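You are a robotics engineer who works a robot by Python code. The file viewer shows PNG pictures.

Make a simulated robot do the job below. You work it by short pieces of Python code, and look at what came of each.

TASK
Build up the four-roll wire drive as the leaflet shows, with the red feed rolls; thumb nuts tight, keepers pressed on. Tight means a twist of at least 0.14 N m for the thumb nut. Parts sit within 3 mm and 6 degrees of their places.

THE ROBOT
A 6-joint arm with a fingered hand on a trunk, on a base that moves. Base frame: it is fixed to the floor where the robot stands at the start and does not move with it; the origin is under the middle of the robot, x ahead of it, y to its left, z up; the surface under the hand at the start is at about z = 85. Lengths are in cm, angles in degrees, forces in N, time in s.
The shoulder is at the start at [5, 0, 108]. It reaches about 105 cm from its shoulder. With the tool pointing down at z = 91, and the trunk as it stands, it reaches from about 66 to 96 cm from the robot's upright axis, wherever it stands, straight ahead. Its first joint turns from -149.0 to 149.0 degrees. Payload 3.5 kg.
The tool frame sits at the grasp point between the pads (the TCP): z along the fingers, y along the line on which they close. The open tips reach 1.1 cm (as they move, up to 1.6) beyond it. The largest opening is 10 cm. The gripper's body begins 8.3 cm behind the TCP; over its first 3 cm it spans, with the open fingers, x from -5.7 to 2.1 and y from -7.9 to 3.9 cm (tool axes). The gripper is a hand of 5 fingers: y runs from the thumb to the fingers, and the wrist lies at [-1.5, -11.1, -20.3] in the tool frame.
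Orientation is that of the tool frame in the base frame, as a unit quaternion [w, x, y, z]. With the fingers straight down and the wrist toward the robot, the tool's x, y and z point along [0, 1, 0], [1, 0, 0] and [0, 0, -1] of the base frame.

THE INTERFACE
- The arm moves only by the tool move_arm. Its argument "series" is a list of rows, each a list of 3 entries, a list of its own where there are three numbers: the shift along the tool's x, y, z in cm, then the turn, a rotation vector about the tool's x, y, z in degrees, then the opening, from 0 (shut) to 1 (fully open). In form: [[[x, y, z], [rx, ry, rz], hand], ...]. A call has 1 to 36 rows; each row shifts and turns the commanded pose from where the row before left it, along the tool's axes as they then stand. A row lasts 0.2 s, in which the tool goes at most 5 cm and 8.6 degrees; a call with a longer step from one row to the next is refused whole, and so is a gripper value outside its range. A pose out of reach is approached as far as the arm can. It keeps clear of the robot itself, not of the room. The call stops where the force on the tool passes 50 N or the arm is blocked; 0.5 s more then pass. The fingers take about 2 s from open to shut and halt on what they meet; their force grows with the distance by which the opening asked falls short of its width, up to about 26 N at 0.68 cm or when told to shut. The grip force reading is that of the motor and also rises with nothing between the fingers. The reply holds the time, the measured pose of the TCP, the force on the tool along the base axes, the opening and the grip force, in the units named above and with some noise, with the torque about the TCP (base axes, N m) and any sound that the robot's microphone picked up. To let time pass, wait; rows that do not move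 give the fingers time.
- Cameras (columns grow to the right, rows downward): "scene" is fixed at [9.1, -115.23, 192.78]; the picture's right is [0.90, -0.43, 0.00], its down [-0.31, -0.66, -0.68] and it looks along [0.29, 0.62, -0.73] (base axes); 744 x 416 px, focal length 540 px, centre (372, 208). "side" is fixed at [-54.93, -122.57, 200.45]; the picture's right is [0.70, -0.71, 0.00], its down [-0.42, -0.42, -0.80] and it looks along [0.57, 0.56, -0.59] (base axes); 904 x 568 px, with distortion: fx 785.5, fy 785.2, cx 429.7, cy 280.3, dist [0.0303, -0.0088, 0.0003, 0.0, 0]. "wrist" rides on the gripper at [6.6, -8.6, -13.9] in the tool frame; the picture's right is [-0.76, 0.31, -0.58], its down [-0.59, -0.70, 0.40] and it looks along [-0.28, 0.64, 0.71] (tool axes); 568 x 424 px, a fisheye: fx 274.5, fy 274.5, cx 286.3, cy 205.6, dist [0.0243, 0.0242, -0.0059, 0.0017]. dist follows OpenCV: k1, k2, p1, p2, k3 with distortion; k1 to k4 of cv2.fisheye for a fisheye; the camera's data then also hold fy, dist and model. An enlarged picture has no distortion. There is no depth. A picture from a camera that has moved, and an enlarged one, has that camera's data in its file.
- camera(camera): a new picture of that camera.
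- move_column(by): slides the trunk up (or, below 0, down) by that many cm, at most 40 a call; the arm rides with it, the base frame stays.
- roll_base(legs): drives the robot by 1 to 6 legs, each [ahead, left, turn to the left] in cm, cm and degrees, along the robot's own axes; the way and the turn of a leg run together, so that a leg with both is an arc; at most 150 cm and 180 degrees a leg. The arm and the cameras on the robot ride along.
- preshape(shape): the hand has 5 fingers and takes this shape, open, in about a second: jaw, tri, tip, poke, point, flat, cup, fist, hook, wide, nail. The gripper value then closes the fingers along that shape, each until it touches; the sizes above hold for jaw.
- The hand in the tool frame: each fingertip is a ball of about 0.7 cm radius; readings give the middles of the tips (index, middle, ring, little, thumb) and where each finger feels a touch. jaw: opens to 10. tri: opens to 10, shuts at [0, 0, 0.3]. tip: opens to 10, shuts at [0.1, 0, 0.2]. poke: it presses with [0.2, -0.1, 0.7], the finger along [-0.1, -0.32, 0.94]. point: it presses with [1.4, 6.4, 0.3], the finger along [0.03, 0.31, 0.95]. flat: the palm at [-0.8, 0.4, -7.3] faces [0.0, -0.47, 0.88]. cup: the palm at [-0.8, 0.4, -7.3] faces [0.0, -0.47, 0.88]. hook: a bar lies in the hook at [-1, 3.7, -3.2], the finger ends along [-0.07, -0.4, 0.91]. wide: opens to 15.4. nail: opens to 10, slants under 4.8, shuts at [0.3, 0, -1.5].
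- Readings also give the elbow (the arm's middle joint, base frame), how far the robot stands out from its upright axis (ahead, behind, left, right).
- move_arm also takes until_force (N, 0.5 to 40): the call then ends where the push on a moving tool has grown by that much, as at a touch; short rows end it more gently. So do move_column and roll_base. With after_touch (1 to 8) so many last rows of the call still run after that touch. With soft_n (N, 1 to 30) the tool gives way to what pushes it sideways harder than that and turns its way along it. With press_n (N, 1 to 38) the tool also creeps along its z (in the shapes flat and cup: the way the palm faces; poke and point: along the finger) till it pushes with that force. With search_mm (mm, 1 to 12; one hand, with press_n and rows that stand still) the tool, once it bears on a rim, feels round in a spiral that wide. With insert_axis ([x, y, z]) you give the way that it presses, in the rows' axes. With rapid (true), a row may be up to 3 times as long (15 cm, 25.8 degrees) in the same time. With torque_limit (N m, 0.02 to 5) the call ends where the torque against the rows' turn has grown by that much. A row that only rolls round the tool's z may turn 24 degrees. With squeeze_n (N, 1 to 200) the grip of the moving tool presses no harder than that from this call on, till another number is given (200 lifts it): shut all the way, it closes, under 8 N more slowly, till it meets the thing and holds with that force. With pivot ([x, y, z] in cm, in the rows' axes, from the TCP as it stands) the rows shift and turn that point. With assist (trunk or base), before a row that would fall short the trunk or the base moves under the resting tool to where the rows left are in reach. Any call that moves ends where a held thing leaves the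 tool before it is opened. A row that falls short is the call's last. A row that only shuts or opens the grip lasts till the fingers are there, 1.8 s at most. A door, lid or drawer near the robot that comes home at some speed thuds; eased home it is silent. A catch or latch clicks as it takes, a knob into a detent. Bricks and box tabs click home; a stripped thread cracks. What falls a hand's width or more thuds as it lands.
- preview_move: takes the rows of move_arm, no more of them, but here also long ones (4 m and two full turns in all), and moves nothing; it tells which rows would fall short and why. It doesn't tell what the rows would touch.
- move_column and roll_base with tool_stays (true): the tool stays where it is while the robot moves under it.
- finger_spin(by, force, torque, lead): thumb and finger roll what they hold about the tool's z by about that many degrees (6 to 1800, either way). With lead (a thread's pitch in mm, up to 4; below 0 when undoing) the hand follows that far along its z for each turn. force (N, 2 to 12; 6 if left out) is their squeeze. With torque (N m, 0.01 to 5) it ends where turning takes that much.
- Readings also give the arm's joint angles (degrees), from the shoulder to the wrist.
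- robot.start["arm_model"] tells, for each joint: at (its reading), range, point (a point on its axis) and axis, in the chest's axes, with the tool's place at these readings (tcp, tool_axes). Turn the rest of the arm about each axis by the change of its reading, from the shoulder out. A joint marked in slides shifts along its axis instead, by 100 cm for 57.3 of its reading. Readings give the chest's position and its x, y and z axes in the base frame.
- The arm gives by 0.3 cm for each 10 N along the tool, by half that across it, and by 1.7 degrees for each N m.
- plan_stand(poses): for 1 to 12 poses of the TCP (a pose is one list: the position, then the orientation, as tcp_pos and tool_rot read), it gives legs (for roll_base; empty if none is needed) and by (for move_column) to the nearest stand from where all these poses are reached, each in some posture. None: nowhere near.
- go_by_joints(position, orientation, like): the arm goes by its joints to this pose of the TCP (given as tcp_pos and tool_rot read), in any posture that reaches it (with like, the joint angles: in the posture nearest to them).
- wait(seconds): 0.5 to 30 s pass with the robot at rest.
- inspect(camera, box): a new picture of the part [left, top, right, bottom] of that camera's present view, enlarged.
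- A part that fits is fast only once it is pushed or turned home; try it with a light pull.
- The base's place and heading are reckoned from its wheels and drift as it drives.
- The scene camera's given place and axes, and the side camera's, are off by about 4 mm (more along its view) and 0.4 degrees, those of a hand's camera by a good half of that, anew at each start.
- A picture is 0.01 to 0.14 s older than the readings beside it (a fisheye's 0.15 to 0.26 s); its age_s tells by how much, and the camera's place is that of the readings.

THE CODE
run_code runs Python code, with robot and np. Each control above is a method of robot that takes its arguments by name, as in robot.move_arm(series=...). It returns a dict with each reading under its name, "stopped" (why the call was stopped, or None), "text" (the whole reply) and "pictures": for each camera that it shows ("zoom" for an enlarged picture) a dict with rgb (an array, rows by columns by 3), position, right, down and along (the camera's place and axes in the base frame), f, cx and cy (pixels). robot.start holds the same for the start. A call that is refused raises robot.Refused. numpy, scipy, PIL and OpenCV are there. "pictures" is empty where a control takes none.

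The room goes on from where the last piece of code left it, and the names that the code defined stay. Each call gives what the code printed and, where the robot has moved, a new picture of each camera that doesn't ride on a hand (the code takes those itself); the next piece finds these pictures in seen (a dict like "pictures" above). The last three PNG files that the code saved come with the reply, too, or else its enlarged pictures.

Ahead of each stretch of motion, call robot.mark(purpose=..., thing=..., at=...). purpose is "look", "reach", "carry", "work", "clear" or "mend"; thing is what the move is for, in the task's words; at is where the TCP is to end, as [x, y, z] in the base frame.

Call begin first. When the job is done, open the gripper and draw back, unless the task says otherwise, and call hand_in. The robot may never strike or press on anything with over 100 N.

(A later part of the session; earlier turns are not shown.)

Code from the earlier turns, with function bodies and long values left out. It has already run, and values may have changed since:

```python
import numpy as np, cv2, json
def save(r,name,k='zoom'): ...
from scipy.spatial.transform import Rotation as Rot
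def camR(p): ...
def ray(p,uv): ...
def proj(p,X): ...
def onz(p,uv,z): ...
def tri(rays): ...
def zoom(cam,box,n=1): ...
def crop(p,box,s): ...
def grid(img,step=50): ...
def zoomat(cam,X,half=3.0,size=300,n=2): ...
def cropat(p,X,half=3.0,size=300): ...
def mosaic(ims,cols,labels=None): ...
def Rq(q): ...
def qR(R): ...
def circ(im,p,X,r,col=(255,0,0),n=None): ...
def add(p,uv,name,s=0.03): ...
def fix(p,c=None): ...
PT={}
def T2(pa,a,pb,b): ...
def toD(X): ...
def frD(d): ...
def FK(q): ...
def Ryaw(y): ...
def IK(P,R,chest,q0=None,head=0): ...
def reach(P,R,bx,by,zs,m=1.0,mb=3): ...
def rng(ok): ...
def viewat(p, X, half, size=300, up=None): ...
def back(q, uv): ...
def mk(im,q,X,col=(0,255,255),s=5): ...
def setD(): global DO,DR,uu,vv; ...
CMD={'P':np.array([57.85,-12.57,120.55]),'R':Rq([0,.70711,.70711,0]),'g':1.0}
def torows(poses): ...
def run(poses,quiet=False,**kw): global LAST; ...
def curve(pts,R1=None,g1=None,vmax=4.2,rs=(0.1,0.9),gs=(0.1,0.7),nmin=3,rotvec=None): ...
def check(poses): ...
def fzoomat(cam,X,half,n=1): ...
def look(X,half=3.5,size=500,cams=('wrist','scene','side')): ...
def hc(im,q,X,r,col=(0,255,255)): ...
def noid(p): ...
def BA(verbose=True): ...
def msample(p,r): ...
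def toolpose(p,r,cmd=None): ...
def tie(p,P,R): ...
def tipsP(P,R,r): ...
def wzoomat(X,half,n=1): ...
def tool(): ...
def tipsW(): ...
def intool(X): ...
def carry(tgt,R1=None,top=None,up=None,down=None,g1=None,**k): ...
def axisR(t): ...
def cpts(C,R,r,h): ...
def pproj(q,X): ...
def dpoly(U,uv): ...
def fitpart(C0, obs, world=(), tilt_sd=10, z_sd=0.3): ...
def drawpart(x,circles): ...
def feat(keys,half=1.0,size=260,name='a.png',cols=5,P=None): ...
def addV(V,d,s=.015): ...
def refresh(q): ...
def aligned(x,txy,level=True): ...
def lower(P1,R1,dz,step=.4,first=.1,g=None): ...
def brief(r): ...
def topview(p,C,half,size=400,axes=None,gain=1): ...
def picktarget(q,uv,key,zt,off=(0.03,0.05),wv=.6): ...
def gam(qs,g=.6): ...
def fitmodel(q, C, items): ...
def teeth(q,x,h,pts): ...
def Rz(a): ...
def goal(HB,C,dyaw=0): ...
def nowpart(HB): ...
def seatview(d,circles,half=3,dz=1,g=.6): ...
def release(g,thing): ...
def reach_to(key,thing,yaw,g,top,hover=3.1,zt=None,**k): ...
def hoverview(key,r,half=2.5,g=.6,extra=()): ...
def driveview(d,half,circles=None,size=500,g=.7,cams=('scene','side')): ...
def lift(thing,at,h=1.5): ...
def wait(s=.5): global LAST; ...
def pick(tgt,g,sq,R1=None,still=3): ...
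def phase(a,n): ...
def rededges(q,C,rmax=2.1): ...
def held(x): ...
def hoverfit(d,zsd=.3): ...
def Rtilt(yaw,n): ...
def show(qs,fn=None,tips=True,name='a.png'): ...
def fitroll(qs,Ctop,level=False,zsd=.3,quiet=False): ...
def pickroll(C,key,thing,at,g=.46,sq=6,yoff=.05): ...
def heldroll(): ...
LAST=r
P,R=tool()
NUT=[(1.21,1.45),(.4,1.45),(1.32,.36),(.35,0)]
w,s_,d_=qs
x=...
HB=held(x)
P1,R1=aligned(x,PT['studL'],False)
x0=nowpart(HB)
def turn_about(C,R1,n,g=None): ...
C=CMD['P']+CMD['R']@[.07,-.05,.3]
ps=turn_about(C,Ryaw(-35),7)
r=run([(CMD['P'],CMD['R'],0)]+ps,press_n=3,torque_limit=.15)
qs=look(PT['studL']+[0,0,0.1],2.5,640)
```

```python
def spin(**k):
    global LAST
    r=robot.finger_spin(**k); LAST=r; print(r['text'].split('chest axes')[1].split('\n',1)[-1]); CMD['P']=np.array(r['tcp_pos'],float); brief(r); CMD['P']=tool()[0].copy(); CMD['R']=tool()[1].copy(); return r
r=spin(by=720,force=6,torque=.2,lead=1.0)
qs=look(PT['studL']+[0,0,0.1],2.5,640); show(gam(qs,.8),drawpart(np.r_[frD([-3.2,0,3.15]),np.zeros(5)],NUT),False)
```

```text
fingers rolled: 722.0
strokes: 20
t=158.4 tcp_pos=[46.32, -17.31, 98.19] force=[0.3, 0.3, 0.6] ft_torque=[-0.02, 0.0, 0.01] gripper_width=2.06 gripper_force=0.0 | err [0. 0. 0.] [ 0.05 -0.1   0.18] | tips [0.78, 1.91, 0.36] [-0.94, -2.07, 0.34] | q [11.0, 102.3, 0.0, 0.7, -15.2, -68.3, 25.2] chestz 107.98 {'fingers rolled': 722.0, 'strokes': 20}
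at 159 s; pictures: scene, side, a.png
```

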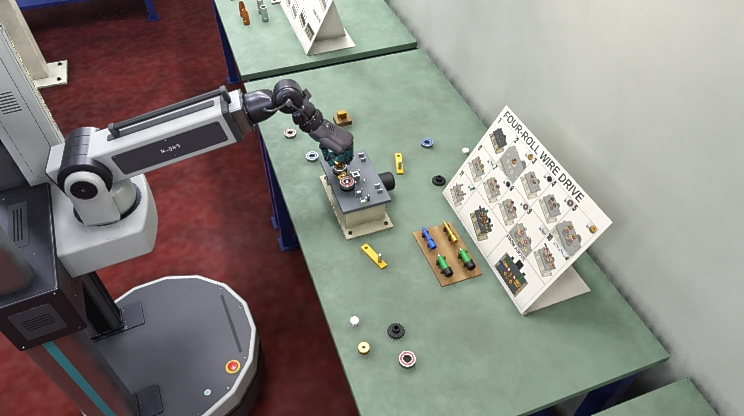

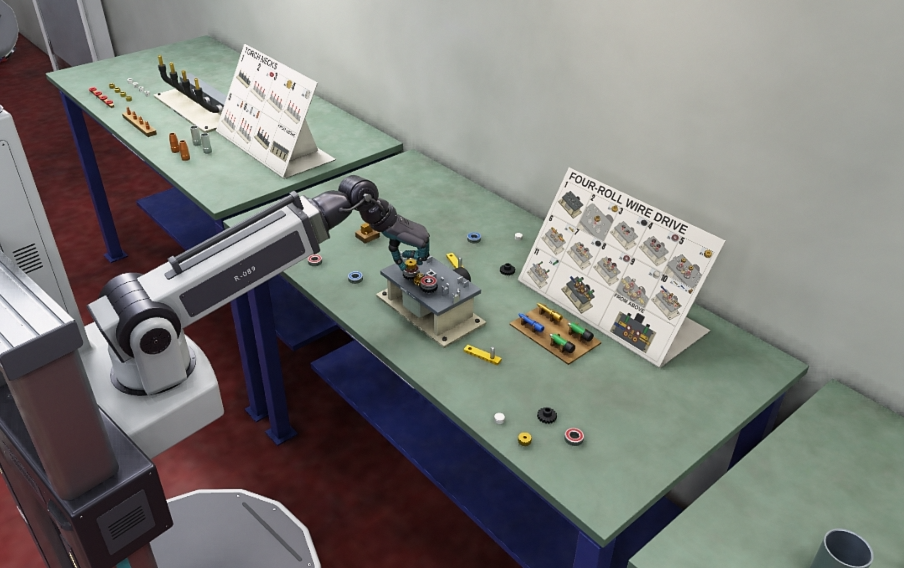

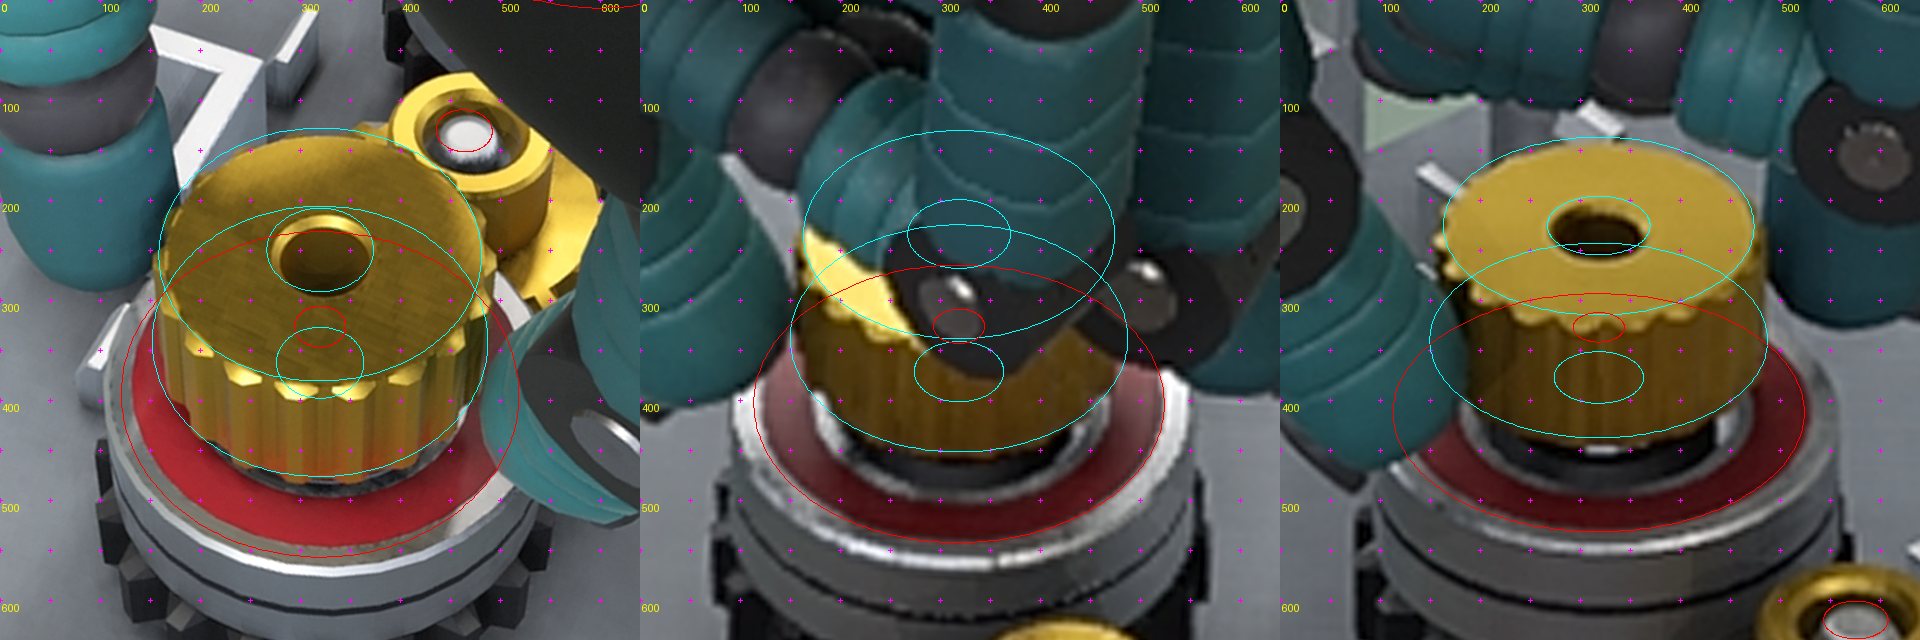

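```python
r=spin(by=1080,force=6,torque=.2,lead=1.0)
qs=look(PT['studL']+[0,0,0.1],2.5,640); show(gam(qs,.8),drawpart(np.r_[frD([-3.2,0,2.88]),np.zeros(5)],NUT),False)
```

```text
fingers rolled: 333.0
strokes: 9
stopped: the twist at the wrist rose to the torque asked for
t=190.9 tcp_pos=[46.48, -17.19, 98.1] force=[-0.1, -0.1, 0.9] ft_torque=[0.0, 0.02, 0.02] gripper_width=3.9 gripper_force=0.0 | err [0. 0. 0.] [-0.16 -0.11 -1.08] | tips [0.14, 2.81, 0.45] [0.04, -2.92, 0.3] | q [10.6, 102.1, 0.0, 0.7, -16.1, -68.5, 26.7] chestz 107.98 {'stopped': 'the twist at the wrist rose to the torque asked for', 'fingers rolled': 333.0, 'strokes': 9}
at 191 s; pictures: scene, side, a.png
```

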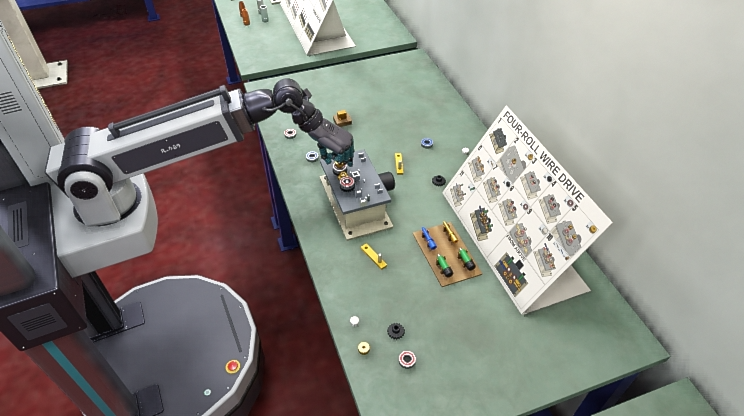

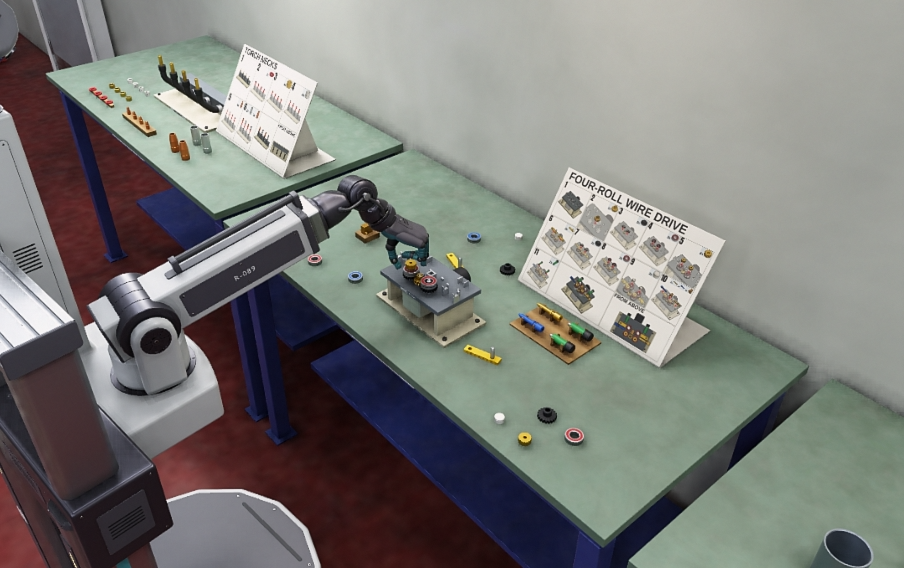

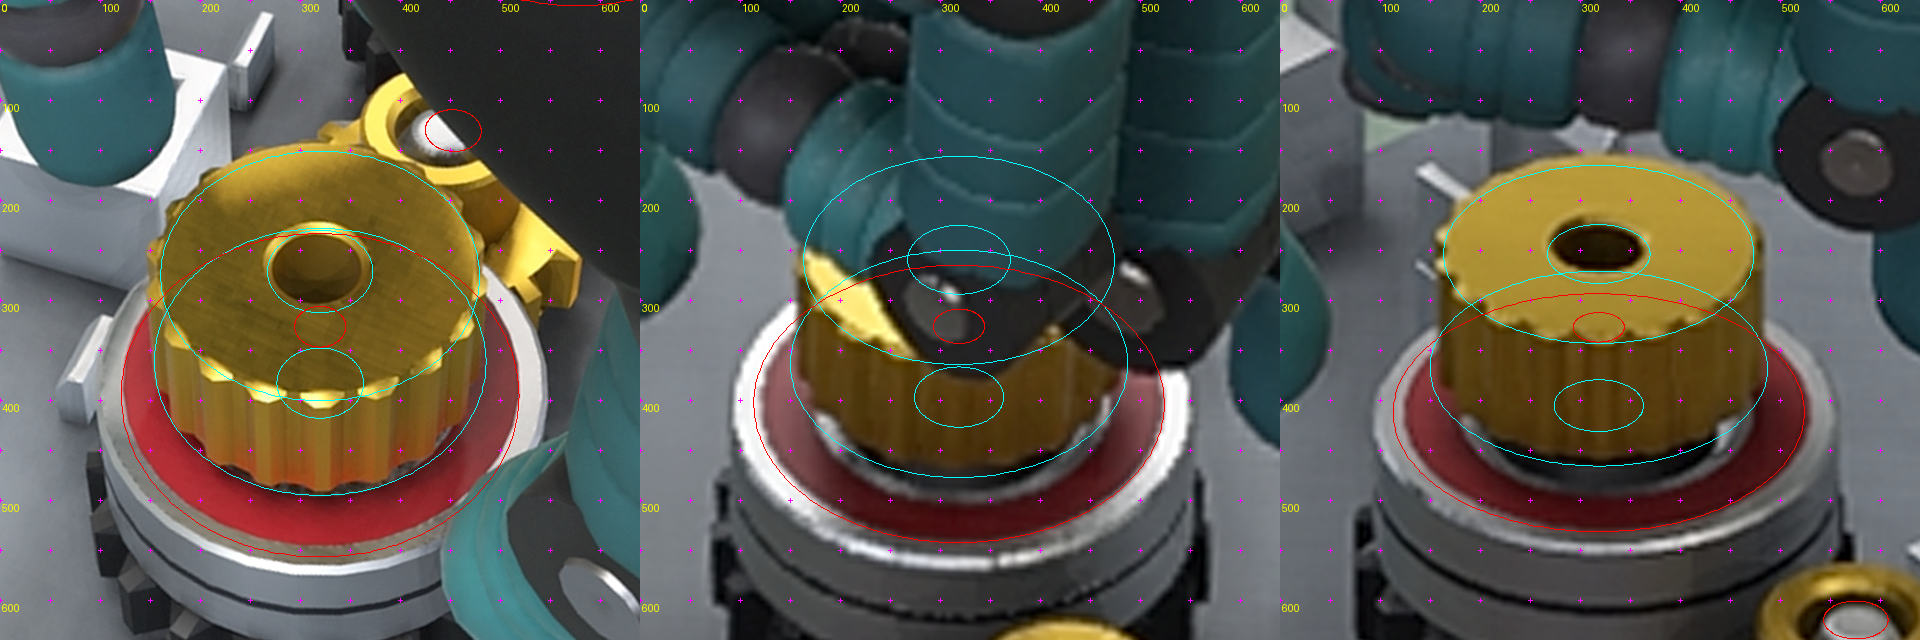

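```python
CMD['g']=.43; CMD['R']=Rq(LAST['tool_rot'])
reach_to('nutB','second thumb nut (step 5)',-40,.36,105,hover=3.2)
qg=hoverview('nutB',1.21,2.2,1,extra=driveview([0,0,2],5.5,[((-3.2,0,4.42),1.21),((3.2,0,2.82),1.61)],cams=('scene',)))
```

```text
t=196.1 tcp_pos=[32.09, -62.63, 89.64] force=[-0.1, -0.8, 0.6] ft_torque=[0.0, -0.01, -0.01] gripper_width=3.15 gripper_force=0.1 | err [-0.19 -0.04  0.01] [0.16 0.2  0.05] | tips [0.01, 2.68, 0.45] [0.03, -2.61, 0.28] | q [57.9, 91.8, 0.0, 8.8, 12.6, -57.0, -21.7] chestz 107.94 {}
at 196 s; pictures: scene, side, a.png
```

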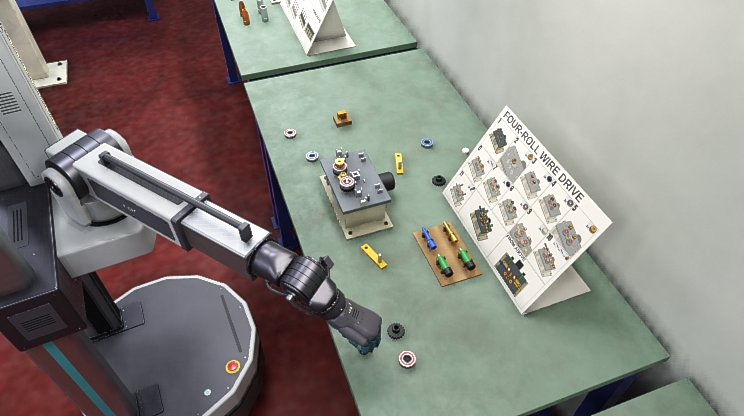

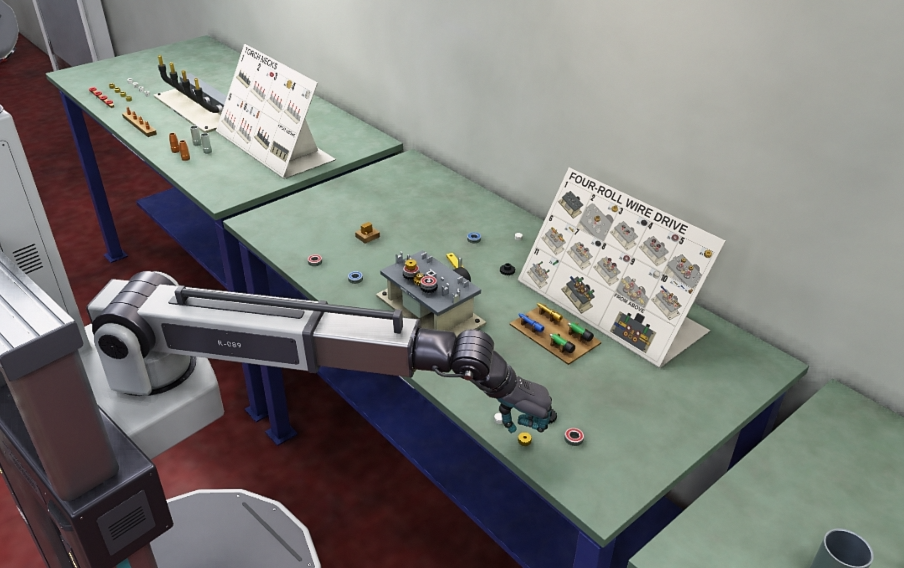

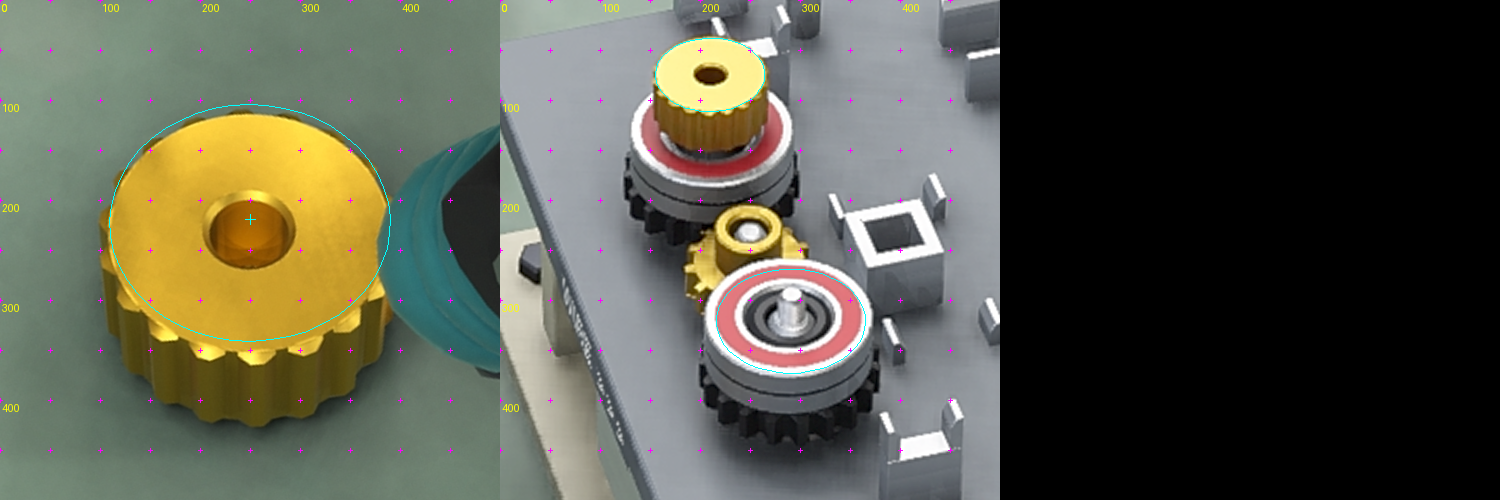

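```python
tgt=picktarget(qg,(249,230),'nutB',86.3,off=(0.04,0.0),wv=.8); print(tgt)
ps=curve([np.r_[tgt[:2],88.5],np.r_[tgt[:2],87.4],tgt],g1=.36,vmax=.9)
r=run(ps,until_force=3)
qs=look(PT['nutB']-[0,0,.3],2.6,600,('wrist','side')); show(qs,lambda im,q:(mk(im,q,PT['nutB']),hc(im,q,PT['nutB'],1.21))); print(intool(PT['nutB']))
```

```text
seen-PT [-0.02  0.11  0.  ] tool-CMD [-0.1  -0.01 -0.06]
[ 32.35 -62.53  86.36]
t=197.8 tcp_pos=[32.37, -62.52, 86.34] force=[0.7, -0.4, -0.3] ft_torque=[0.04, 0.01, 0.02] gripper_width=3.15 gripper_force=0.1 | err [ 0.02  0.01 -0.02] [0.16 0.2  0.05] | tips [0.01, 2.68, 0.45] [0.03, -2.61, 0.28] | q [57.7, 88.9, 0.0, 8.8, 13.0, -54.2, -22.3] chestz 107.94 {}
[-0.07 -0.01 -0.08]
at 198 s; pictures: scene, side, a.png
```

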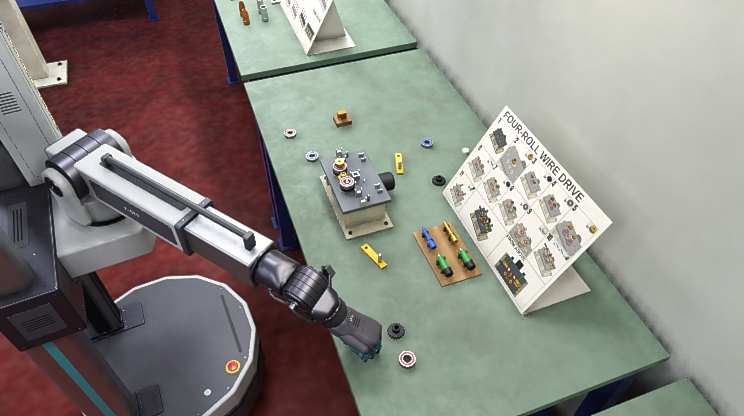

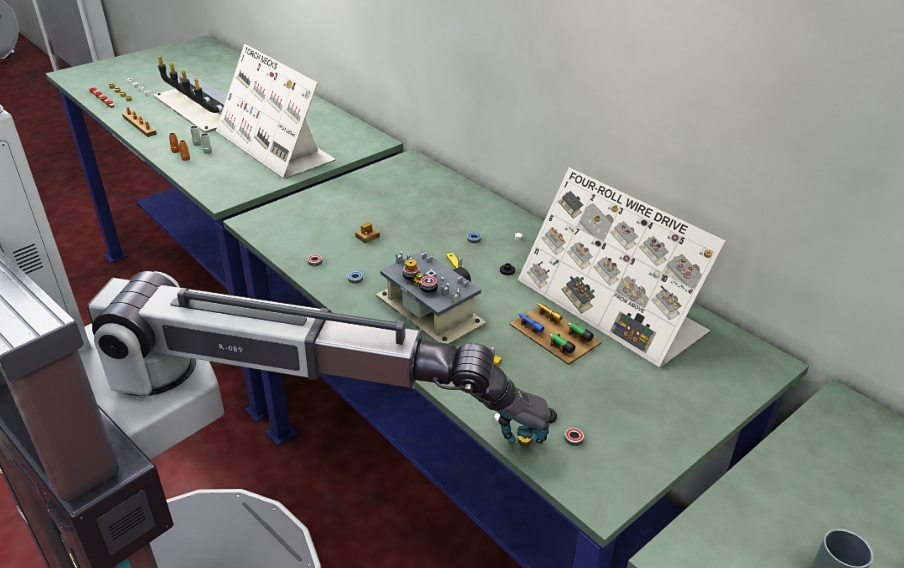

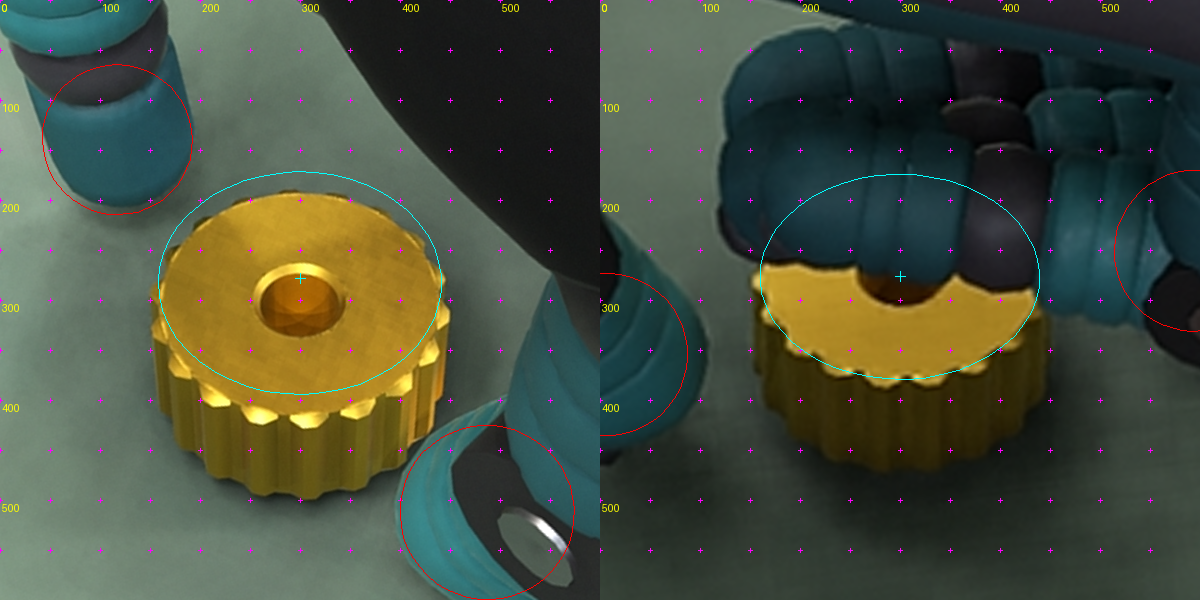

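```python
w=qs[0]
for dz in (.1,0,-.1,-.2): print(dz,intool(onz(w,(300,299),PT['nutB'][2]+dz)))
X=intool(onz(w,(300,299),PT['nutB'][2]-.05))
P=CMD['P']+CMD['R']@[X[0]-.05,X[1]+.03,.06]; R=CMD['R']; print(P-CMD['P'])
r=run([(P,R,.36),(P,R,0),(P,R,0),(P,R,0),(P,R,0)],squeeze_n=5)
t=r.get('touch'); f=r['fingertips']
wedge=(t[0][0]-f[0][0]+t[4][0]-f[4][0])/2; print('wedge',wedge)
if abs(wedge)<.11:
    r=lift('second thumb nut onto the right stud',frD([3.2,0,5.0]))
P,R=tool(); qs=look(P+[0,0,-.4],1.9,640,('wrist','side')); show(gam(qs,.7),None,False)
```

```text
0.1 [ 0.11 -0.24 -0.18]
0 [ 0.06 -0.18 -0.08]
-0.1 [ 0.01 -0.12  0.02]
-0.2 [-0.03 -0.06  0.12]
[-0.1   0.07 -0.06]
t=199.6 tcp_pos=[32.12, -62.49, 86.4] force=[-0.5, 0.2, -0.3] ft_torque=[0.02, -0.02, -0.01] gripper_width=1.78 gripper_force=4.8 | err [-0.12 -0.03  0.1 ] [0.16 0.2  0.05] | tips [0.03, 1.59, 0.3] [0.04, -1.88, 0.24] | q [57.8, 88.8, 0.0, 8.7, 13.0, -54.1, -22.4] chestz 107.94 {'mean force': [-0.19, -0.03, 0.09], 'touch': [[0.03, 1.03, 0.28], None, None, None, [0.11, -1.34, 0.3]]}
wedge 0.035
t=200.8 tcp_pos=[32.19, -62.33, 87.75] force=[0.1, -0.4, -0.2] ft_torque=[-0.01, 0.04, 0.02] gripper_width=1.78 gripper_force=4.8 | err [-0.05  0.13 -0.05] [0.16 0.2  0.05] | tips [0.03, 1.59, 0.3] [0.04, -1.88, 0.24] | q [57.8, 90.2, 0.0, 8.7, 12.8, -55.3, -22.0] chestz 107.94 {'touch': [[0.06, 1.08, 0.27], None, None, None, [0.15, -1.29, 0.28]]}
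at 201 s; pictures: scene, side, a.png
```

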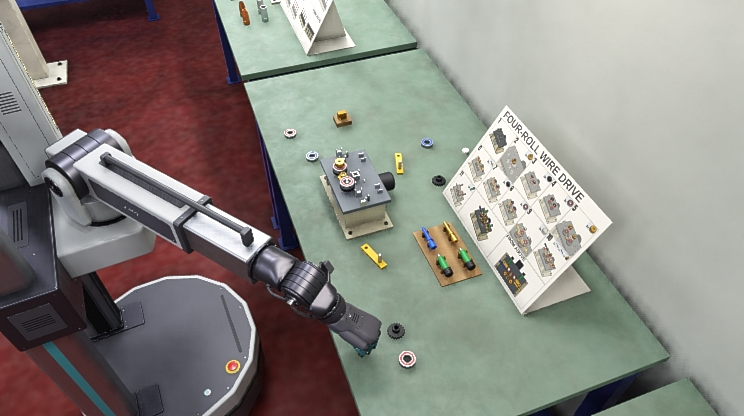

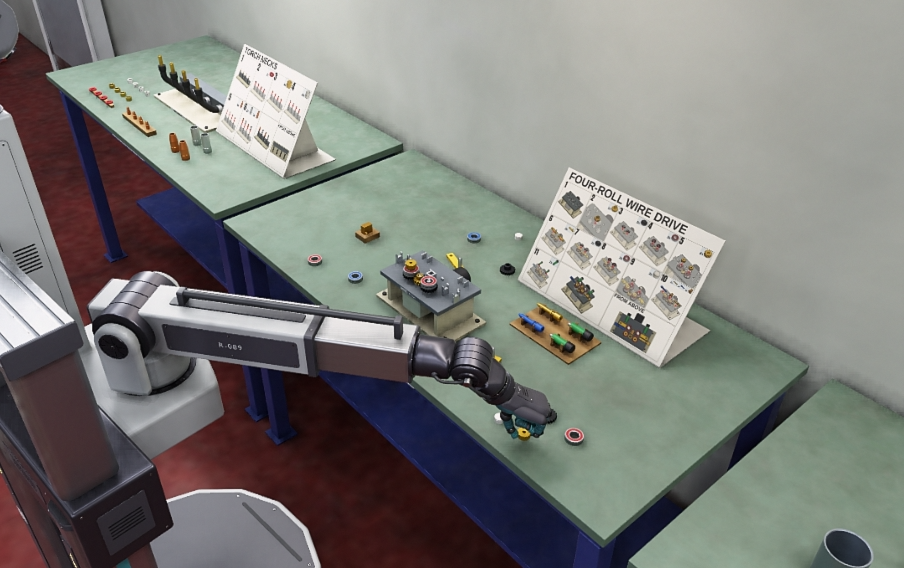

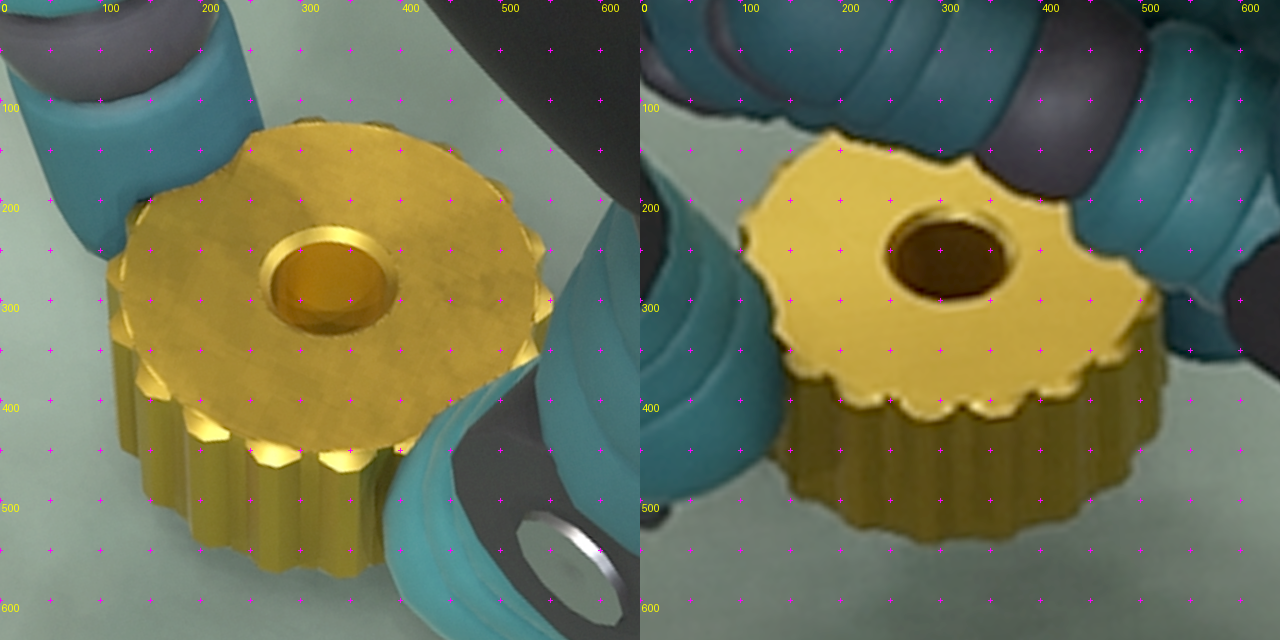

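```python
w,d_=qs
x=fitpart(P-[0,0,1.3],[(w,1.21,1.45,[(122,282),(330,451),(536,282),(335,122),(205,410),(150,370),(450,152),(505,200)]),(w,.4,1.45,[(259,281),(399,281),(330,226),(328,336)]),(w,1.32,.36,[(277,573),(348,577),(208,546),(152,503),(124,450)]),
 (d_,0,1.45,[(311,256)]),(d_,1.31,.36,[(290,543),(355,540),(225,528),(425,518),(480,485),(165,497)])],tilt_sd=4)
HB=held(x); print(HB[0],HB[1][:,2])
assert np.abs(x[3:5]).max()<4
P1,R1=goal(HB,PT['studR']+[0,0,.4],+45)
ps=carry(P1,R1,top=105.5,vmax=3.8); assert check(ps); print(np.array([toD(p[0]) for p in ps])[-9:])
r=run(ps)
if not r['stopped']:
    x0=nowpart(HB); print(toD(x0[:3]),x0[3:5]); qs=look(x0[:3]+[0,0,0],2.5,640); show(gam(qs,.8),drawpart(x0,NUT),False)
```

```text
bottom [ 32.19 -62.35  86.42] D [43.07 -9.82 -7.49] tilt [ 0.61 -0.24] wrist shift [ 0.07 -0.03  0.03] sd [0.07 0.04 0.07 0.99 1.68] rms 0.51
[ 0.03 -0.11  1.34] [-0.01  0.   -1.  ]
[[20.04 -4.05 11.27]
 [16.39 -3.15 11.23]
 [12.74 -2.25 11.06]
 [ 9.1  -1.35 10.7 ]
 [ 5.89 -0.55 10.01]
 [ 3.77 -0.03  8.62]
 [ 3.24  0.1   6.84]
 [ 3.21  0.11  5.71]
 [ 3.21  0.11  5.34]]
t=205.6 tcp_pos=[45.74, -23.63, 99.24] force=[0.6, -0.3, 0.1] ft_torque=[-0.02, 0.01, 0.01] gripper_width=1.77 gripper_force=5.1 | err [-0.06 -0.04 -0.02] [ 0.05 -0.01  0.11] | tips [0.03, 1.59, 0.3] [0.04, -1.88, 0.24] | q [26.7, 102.7, 0.0, 2.5, 19.3, -70.8, -33.2] chestz 107.9 {'touch': [[0.19, 1.01, 0.27], None, None, None, [0.09, -1.35, 0.3]]}
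[ 3.28 -0.03  3.94] [ 0.06 -0.17]
at 206 s; pictures: scene, side, a.png
```

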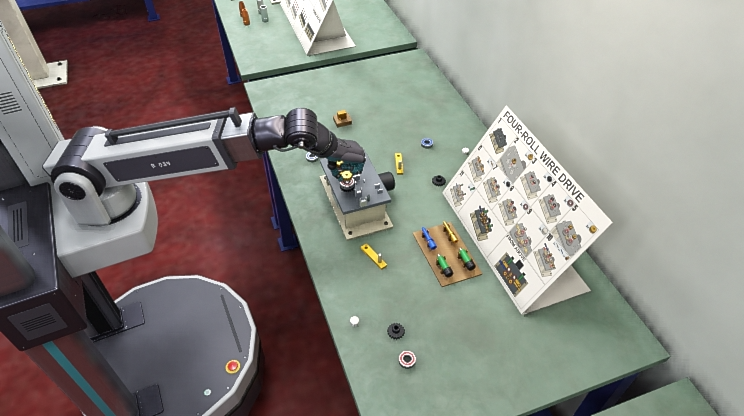

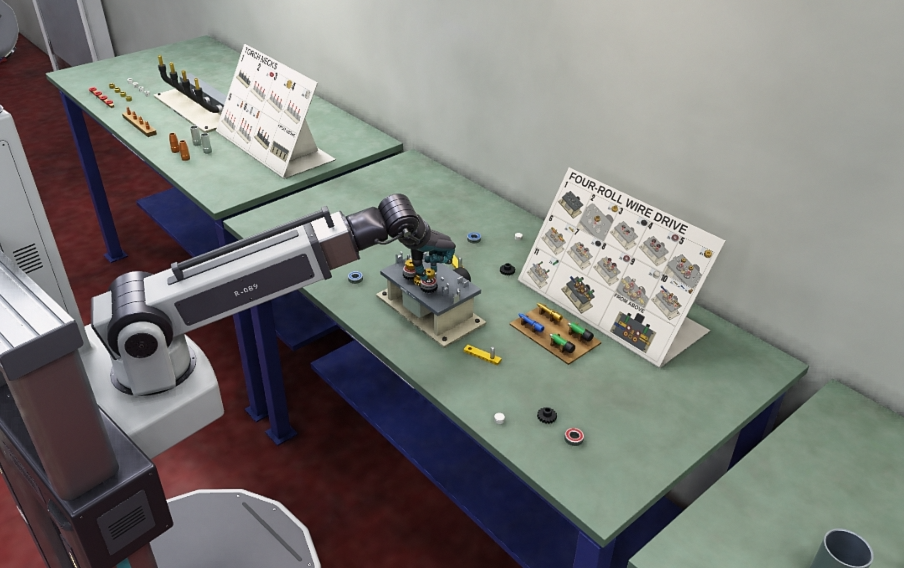

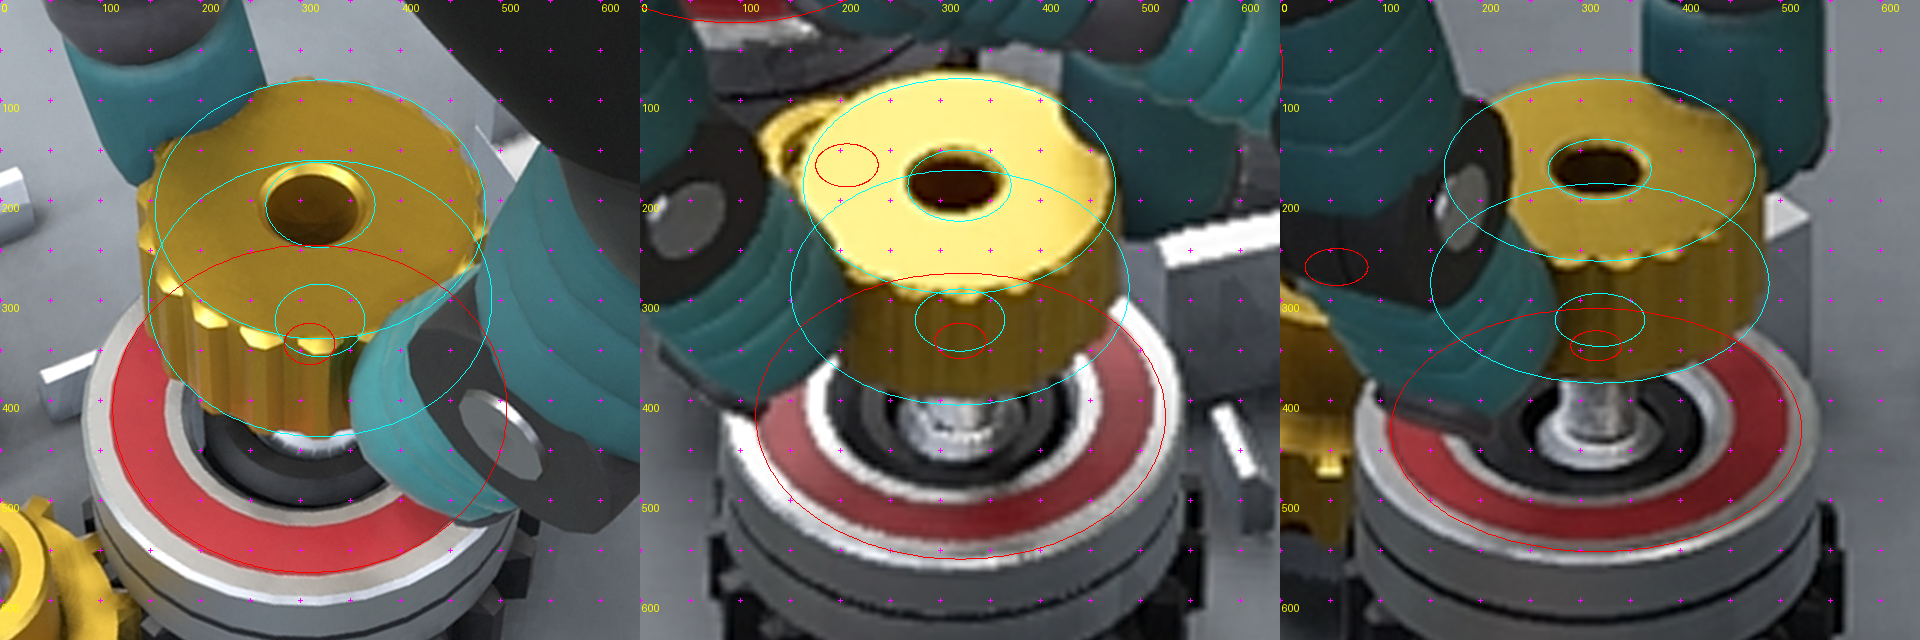

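```python
w,s_,d_=qs
x=fitpart(x0[:3],[(w,0,1.45,[(313,203)]),(s_,0,1.45,[(315,181)]),(d_,0,1.45,[(317,168)]),(w,1.32,.36,[(262,435),(318,438),(207,415)]),(s_,1.3,.36,[(315,395),(410,370)])],tilt_sd=1.5)
HB=held(x)
P1,R1=aligned(x,PT['studR'],False); print(P1-CMD['P'])
r=run(lower(P1,R1,.95,.17,first=.05),until_force=2.5)
x0=nowpart(HB); print(toD(x0[:3]),x0[3:5]); qs=look(x0[:3]+[0,0,0.3],2.5,640); show(gam(qs,.8),drawpart(np.r_[frD([3.2,0,3.35]),np.zeros(5)],NUT),False)
```

```text
bottom [ 45.62 -23.61  97.89] D [ 3.24 -0.07  3.97] tilt [0.4  0.29] wrist shift [-0.01 -0.05 -0.02] sd [0.05 0.07 0.06 1.55 1.53] rms 0.79
[0.07 0.02 0.  ]
t=208.0 tcp_pos=[45.88, -23.65, 98.56] force=[0.1, 1.0, 1.8] ft_torque=[0.02, 0.02, 0.01] gripper_width=1.87 gripper_force=5.0 | err [ 0.01 -0.08  0.25] [ 0.05 -0.01  0.11] | tips [0.03, 1.59, 0.3] [0.11, -1.92, 0.24] | q [26.7, 102.0, 0.0, 2.4, 19.3, -70.1, -33.4] chestz 107.9 {'stopped': "stopped in row 8: the force on the tool changed by as much as was asked; the commanded pose now lies on the row's line, as far along as the tool got", 'touch': [[0.05, 1.14, 0.24], None, None, None, [0.19, -1.33, 0.31]]}
[3.16 0.04 3.33] [0.46 0.32]
at 208 s; pictures: scene, side, a.png
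```

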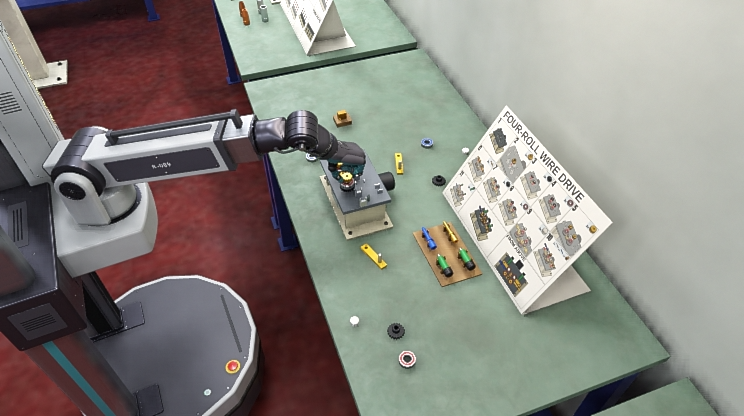

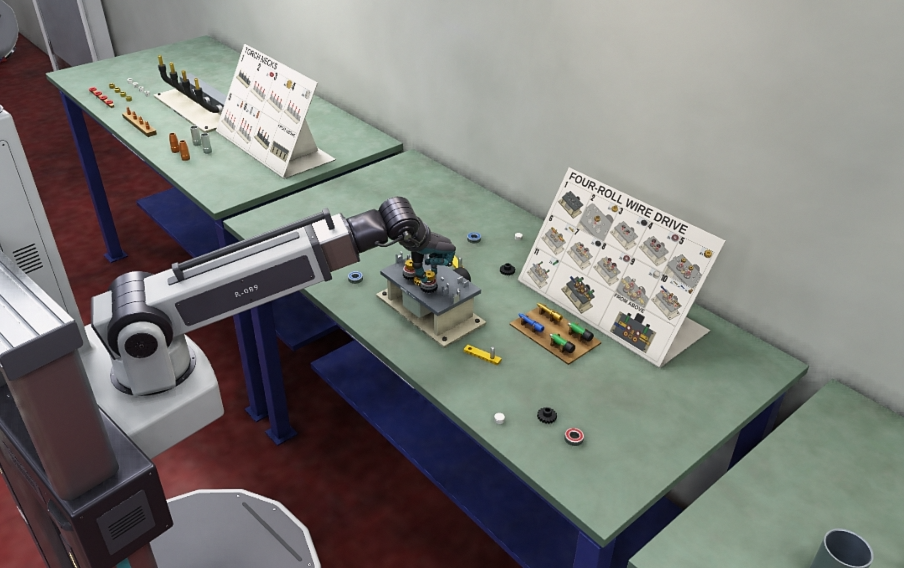

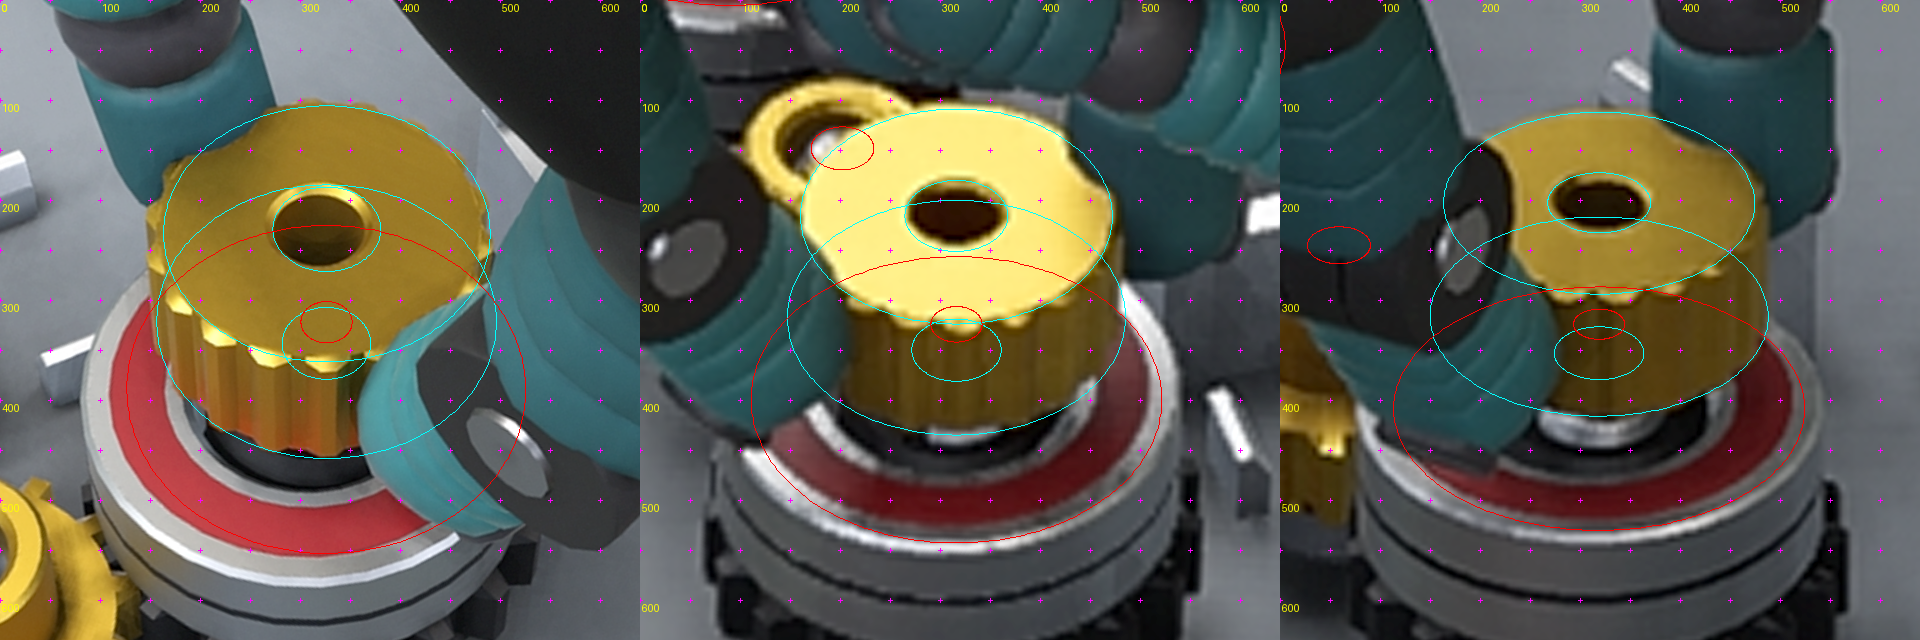

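```python
CMD['P']=tool()[0].copy()
robot.mark(purpose='work',thing='right thumb nut',at=[float(v) for v in frD([3.2,0,4.2]).round(1)])
C=CMD['P']+CMD['R']@[.07,-.12,.3]
ps=turn_about(C,Ryaw(-40),7); assert check(ps)
r=run([(CMD['P'],CMD['R'],0)]+ps,press_n=3,torque_limit=.15)
r=spin(by=1080,force=6,torque=.22,lead=1.25)
qs=look(PT['studR']+[0,0,0.1],2.5,640); show(gam(qs,.8),drawpart(np.r_[frD([3.2,0,2.97]),np.zeros(5)],NUT),False)
```

```text
t=210.0 tcp_pos=[45.8, -23.66, 98.59] force=[0.3, 1.1, 0.1] ft_torque=[-0.02, -0.01, 0.02] gripper_width=1.87 gripper_force=5.3 | err [0.01 0.05 0.06] [-0.   -0.   -0.05] | tips [0.07, 1.53, 0.28] [0.0, -1.94, 0.33] | q [17.4, 102.4, 0.0, 1.5, -14.4, -68.2, 23.8] chestz 107.9 {'touch': [[0.07, 1.11, 0.33], None, None, None, [0.11, -1.26, 0.38]]}
fingers rolled: 1079.0
strokes: 28
t=265.4 tcp_pos=[45.79, -23.85, 97.97] force=[0.6, 0.1, 0.4] ft_torque=[-0.01, -0.02, -0.04] gripper_width=2.56 gripper_force=0.2 | err [0. 0. 0.] [0.06 0.15 0.16] | tips [0.68, 1.8, 0.33] [-0.6, -2.13, 0.27] | q [17.4, 101.8, 0.0, 1.4, -14.4, -67.8, 23.8] chestz 107.9 {'fingers rolled': 1079.0, 'strokes': 28}
at 265 s; pictures: scene, side, a.png
```

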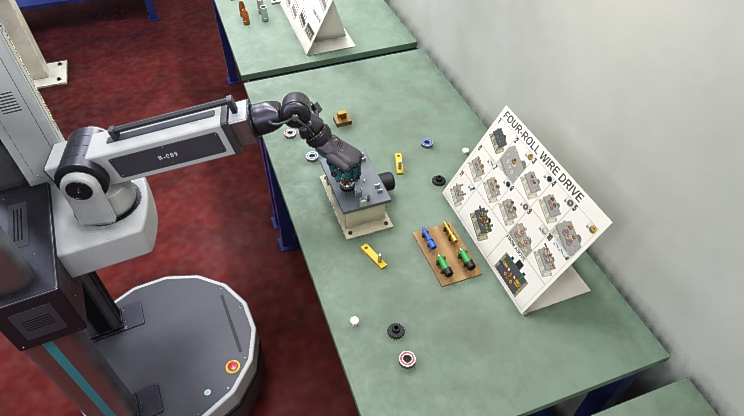

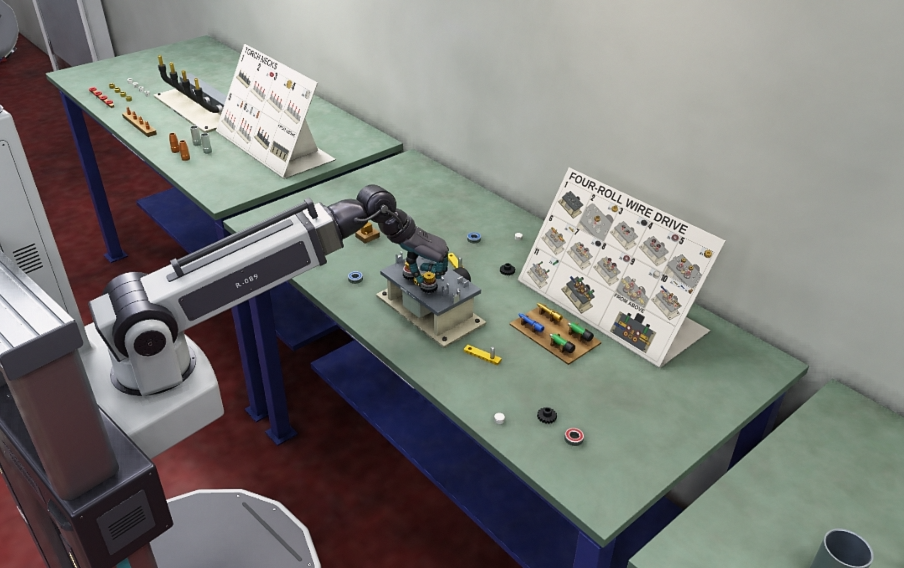

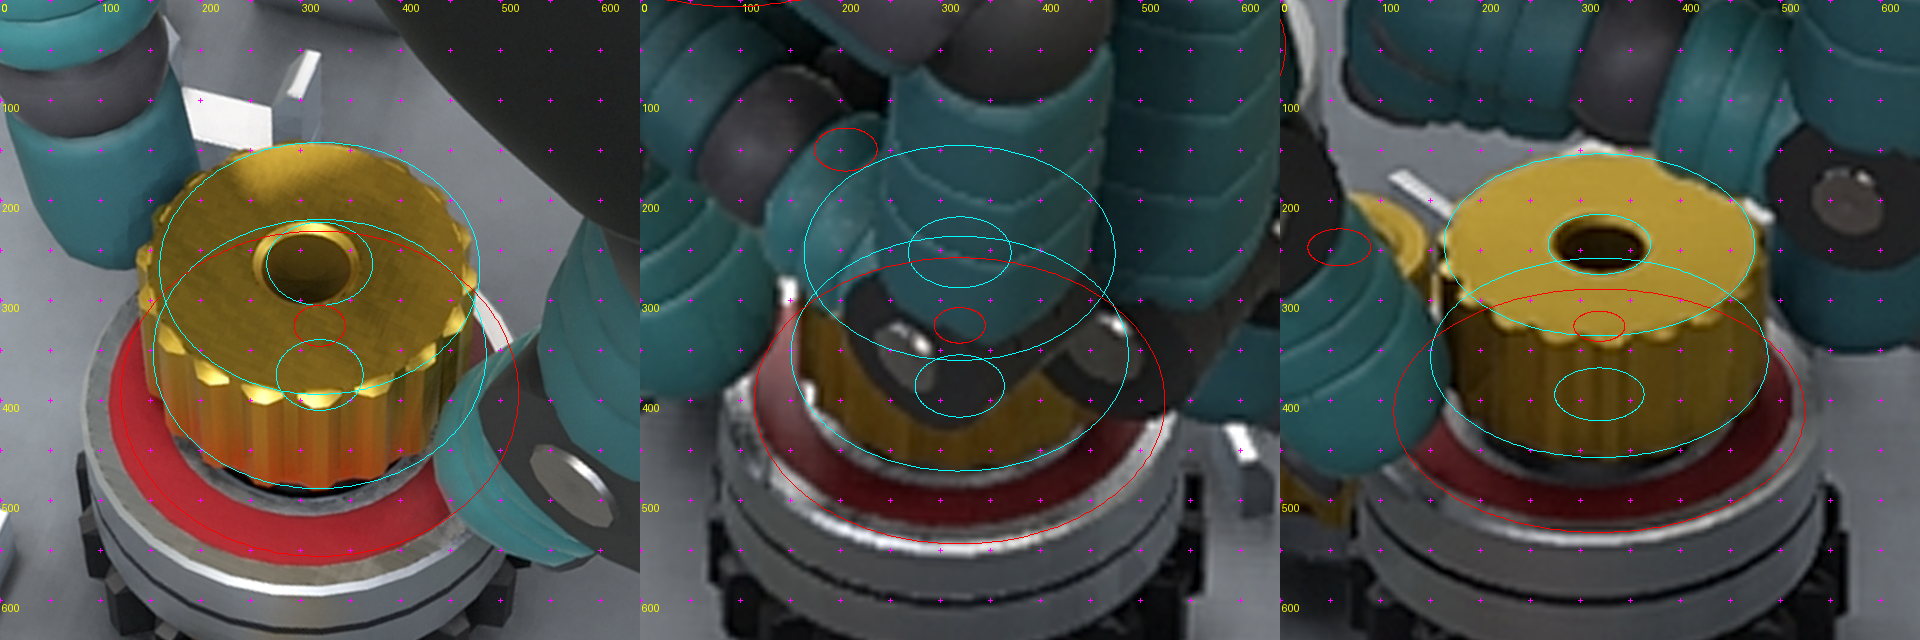

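```python
r=spin(by=360,force=6,torque=.22,lead=1.25)
qs=look(PT['studR']+[0,0,0.1],2.5,640); show(gam(qs,.8),drawpart(np.r_[frD([3.2,0,2.97]),np.zeros(5)],NUT),False)
```

```text
fingers rolled: 64.0
strokes: 2
stopped: the twist at the wrist rose to the torque asked for
t=297.1 tcp_pos=[45.81, -23.63, 98.19] force=[0.1, 0.4, 0.5] ft_torque=[0.01, 0.01, 0.03] gripper_width=3.41 gripper_force=0.1 | err [0. 0. 0.] [ 0.17 -0.37 20.78] | tips [0.0, 2.79, 0.41] [0.08, -2.94, 0.32] | q [22.0, 101.9, 0.0, 1.3, 2.2, -64.9, -3.3] chestz 107.9 {'stopped': 'the twist at the wrist rose to the torque asked for', 'fingers rolled': 64.0, 'strokes': 2}
at 299 s; pictures: scene, side, a.png
```

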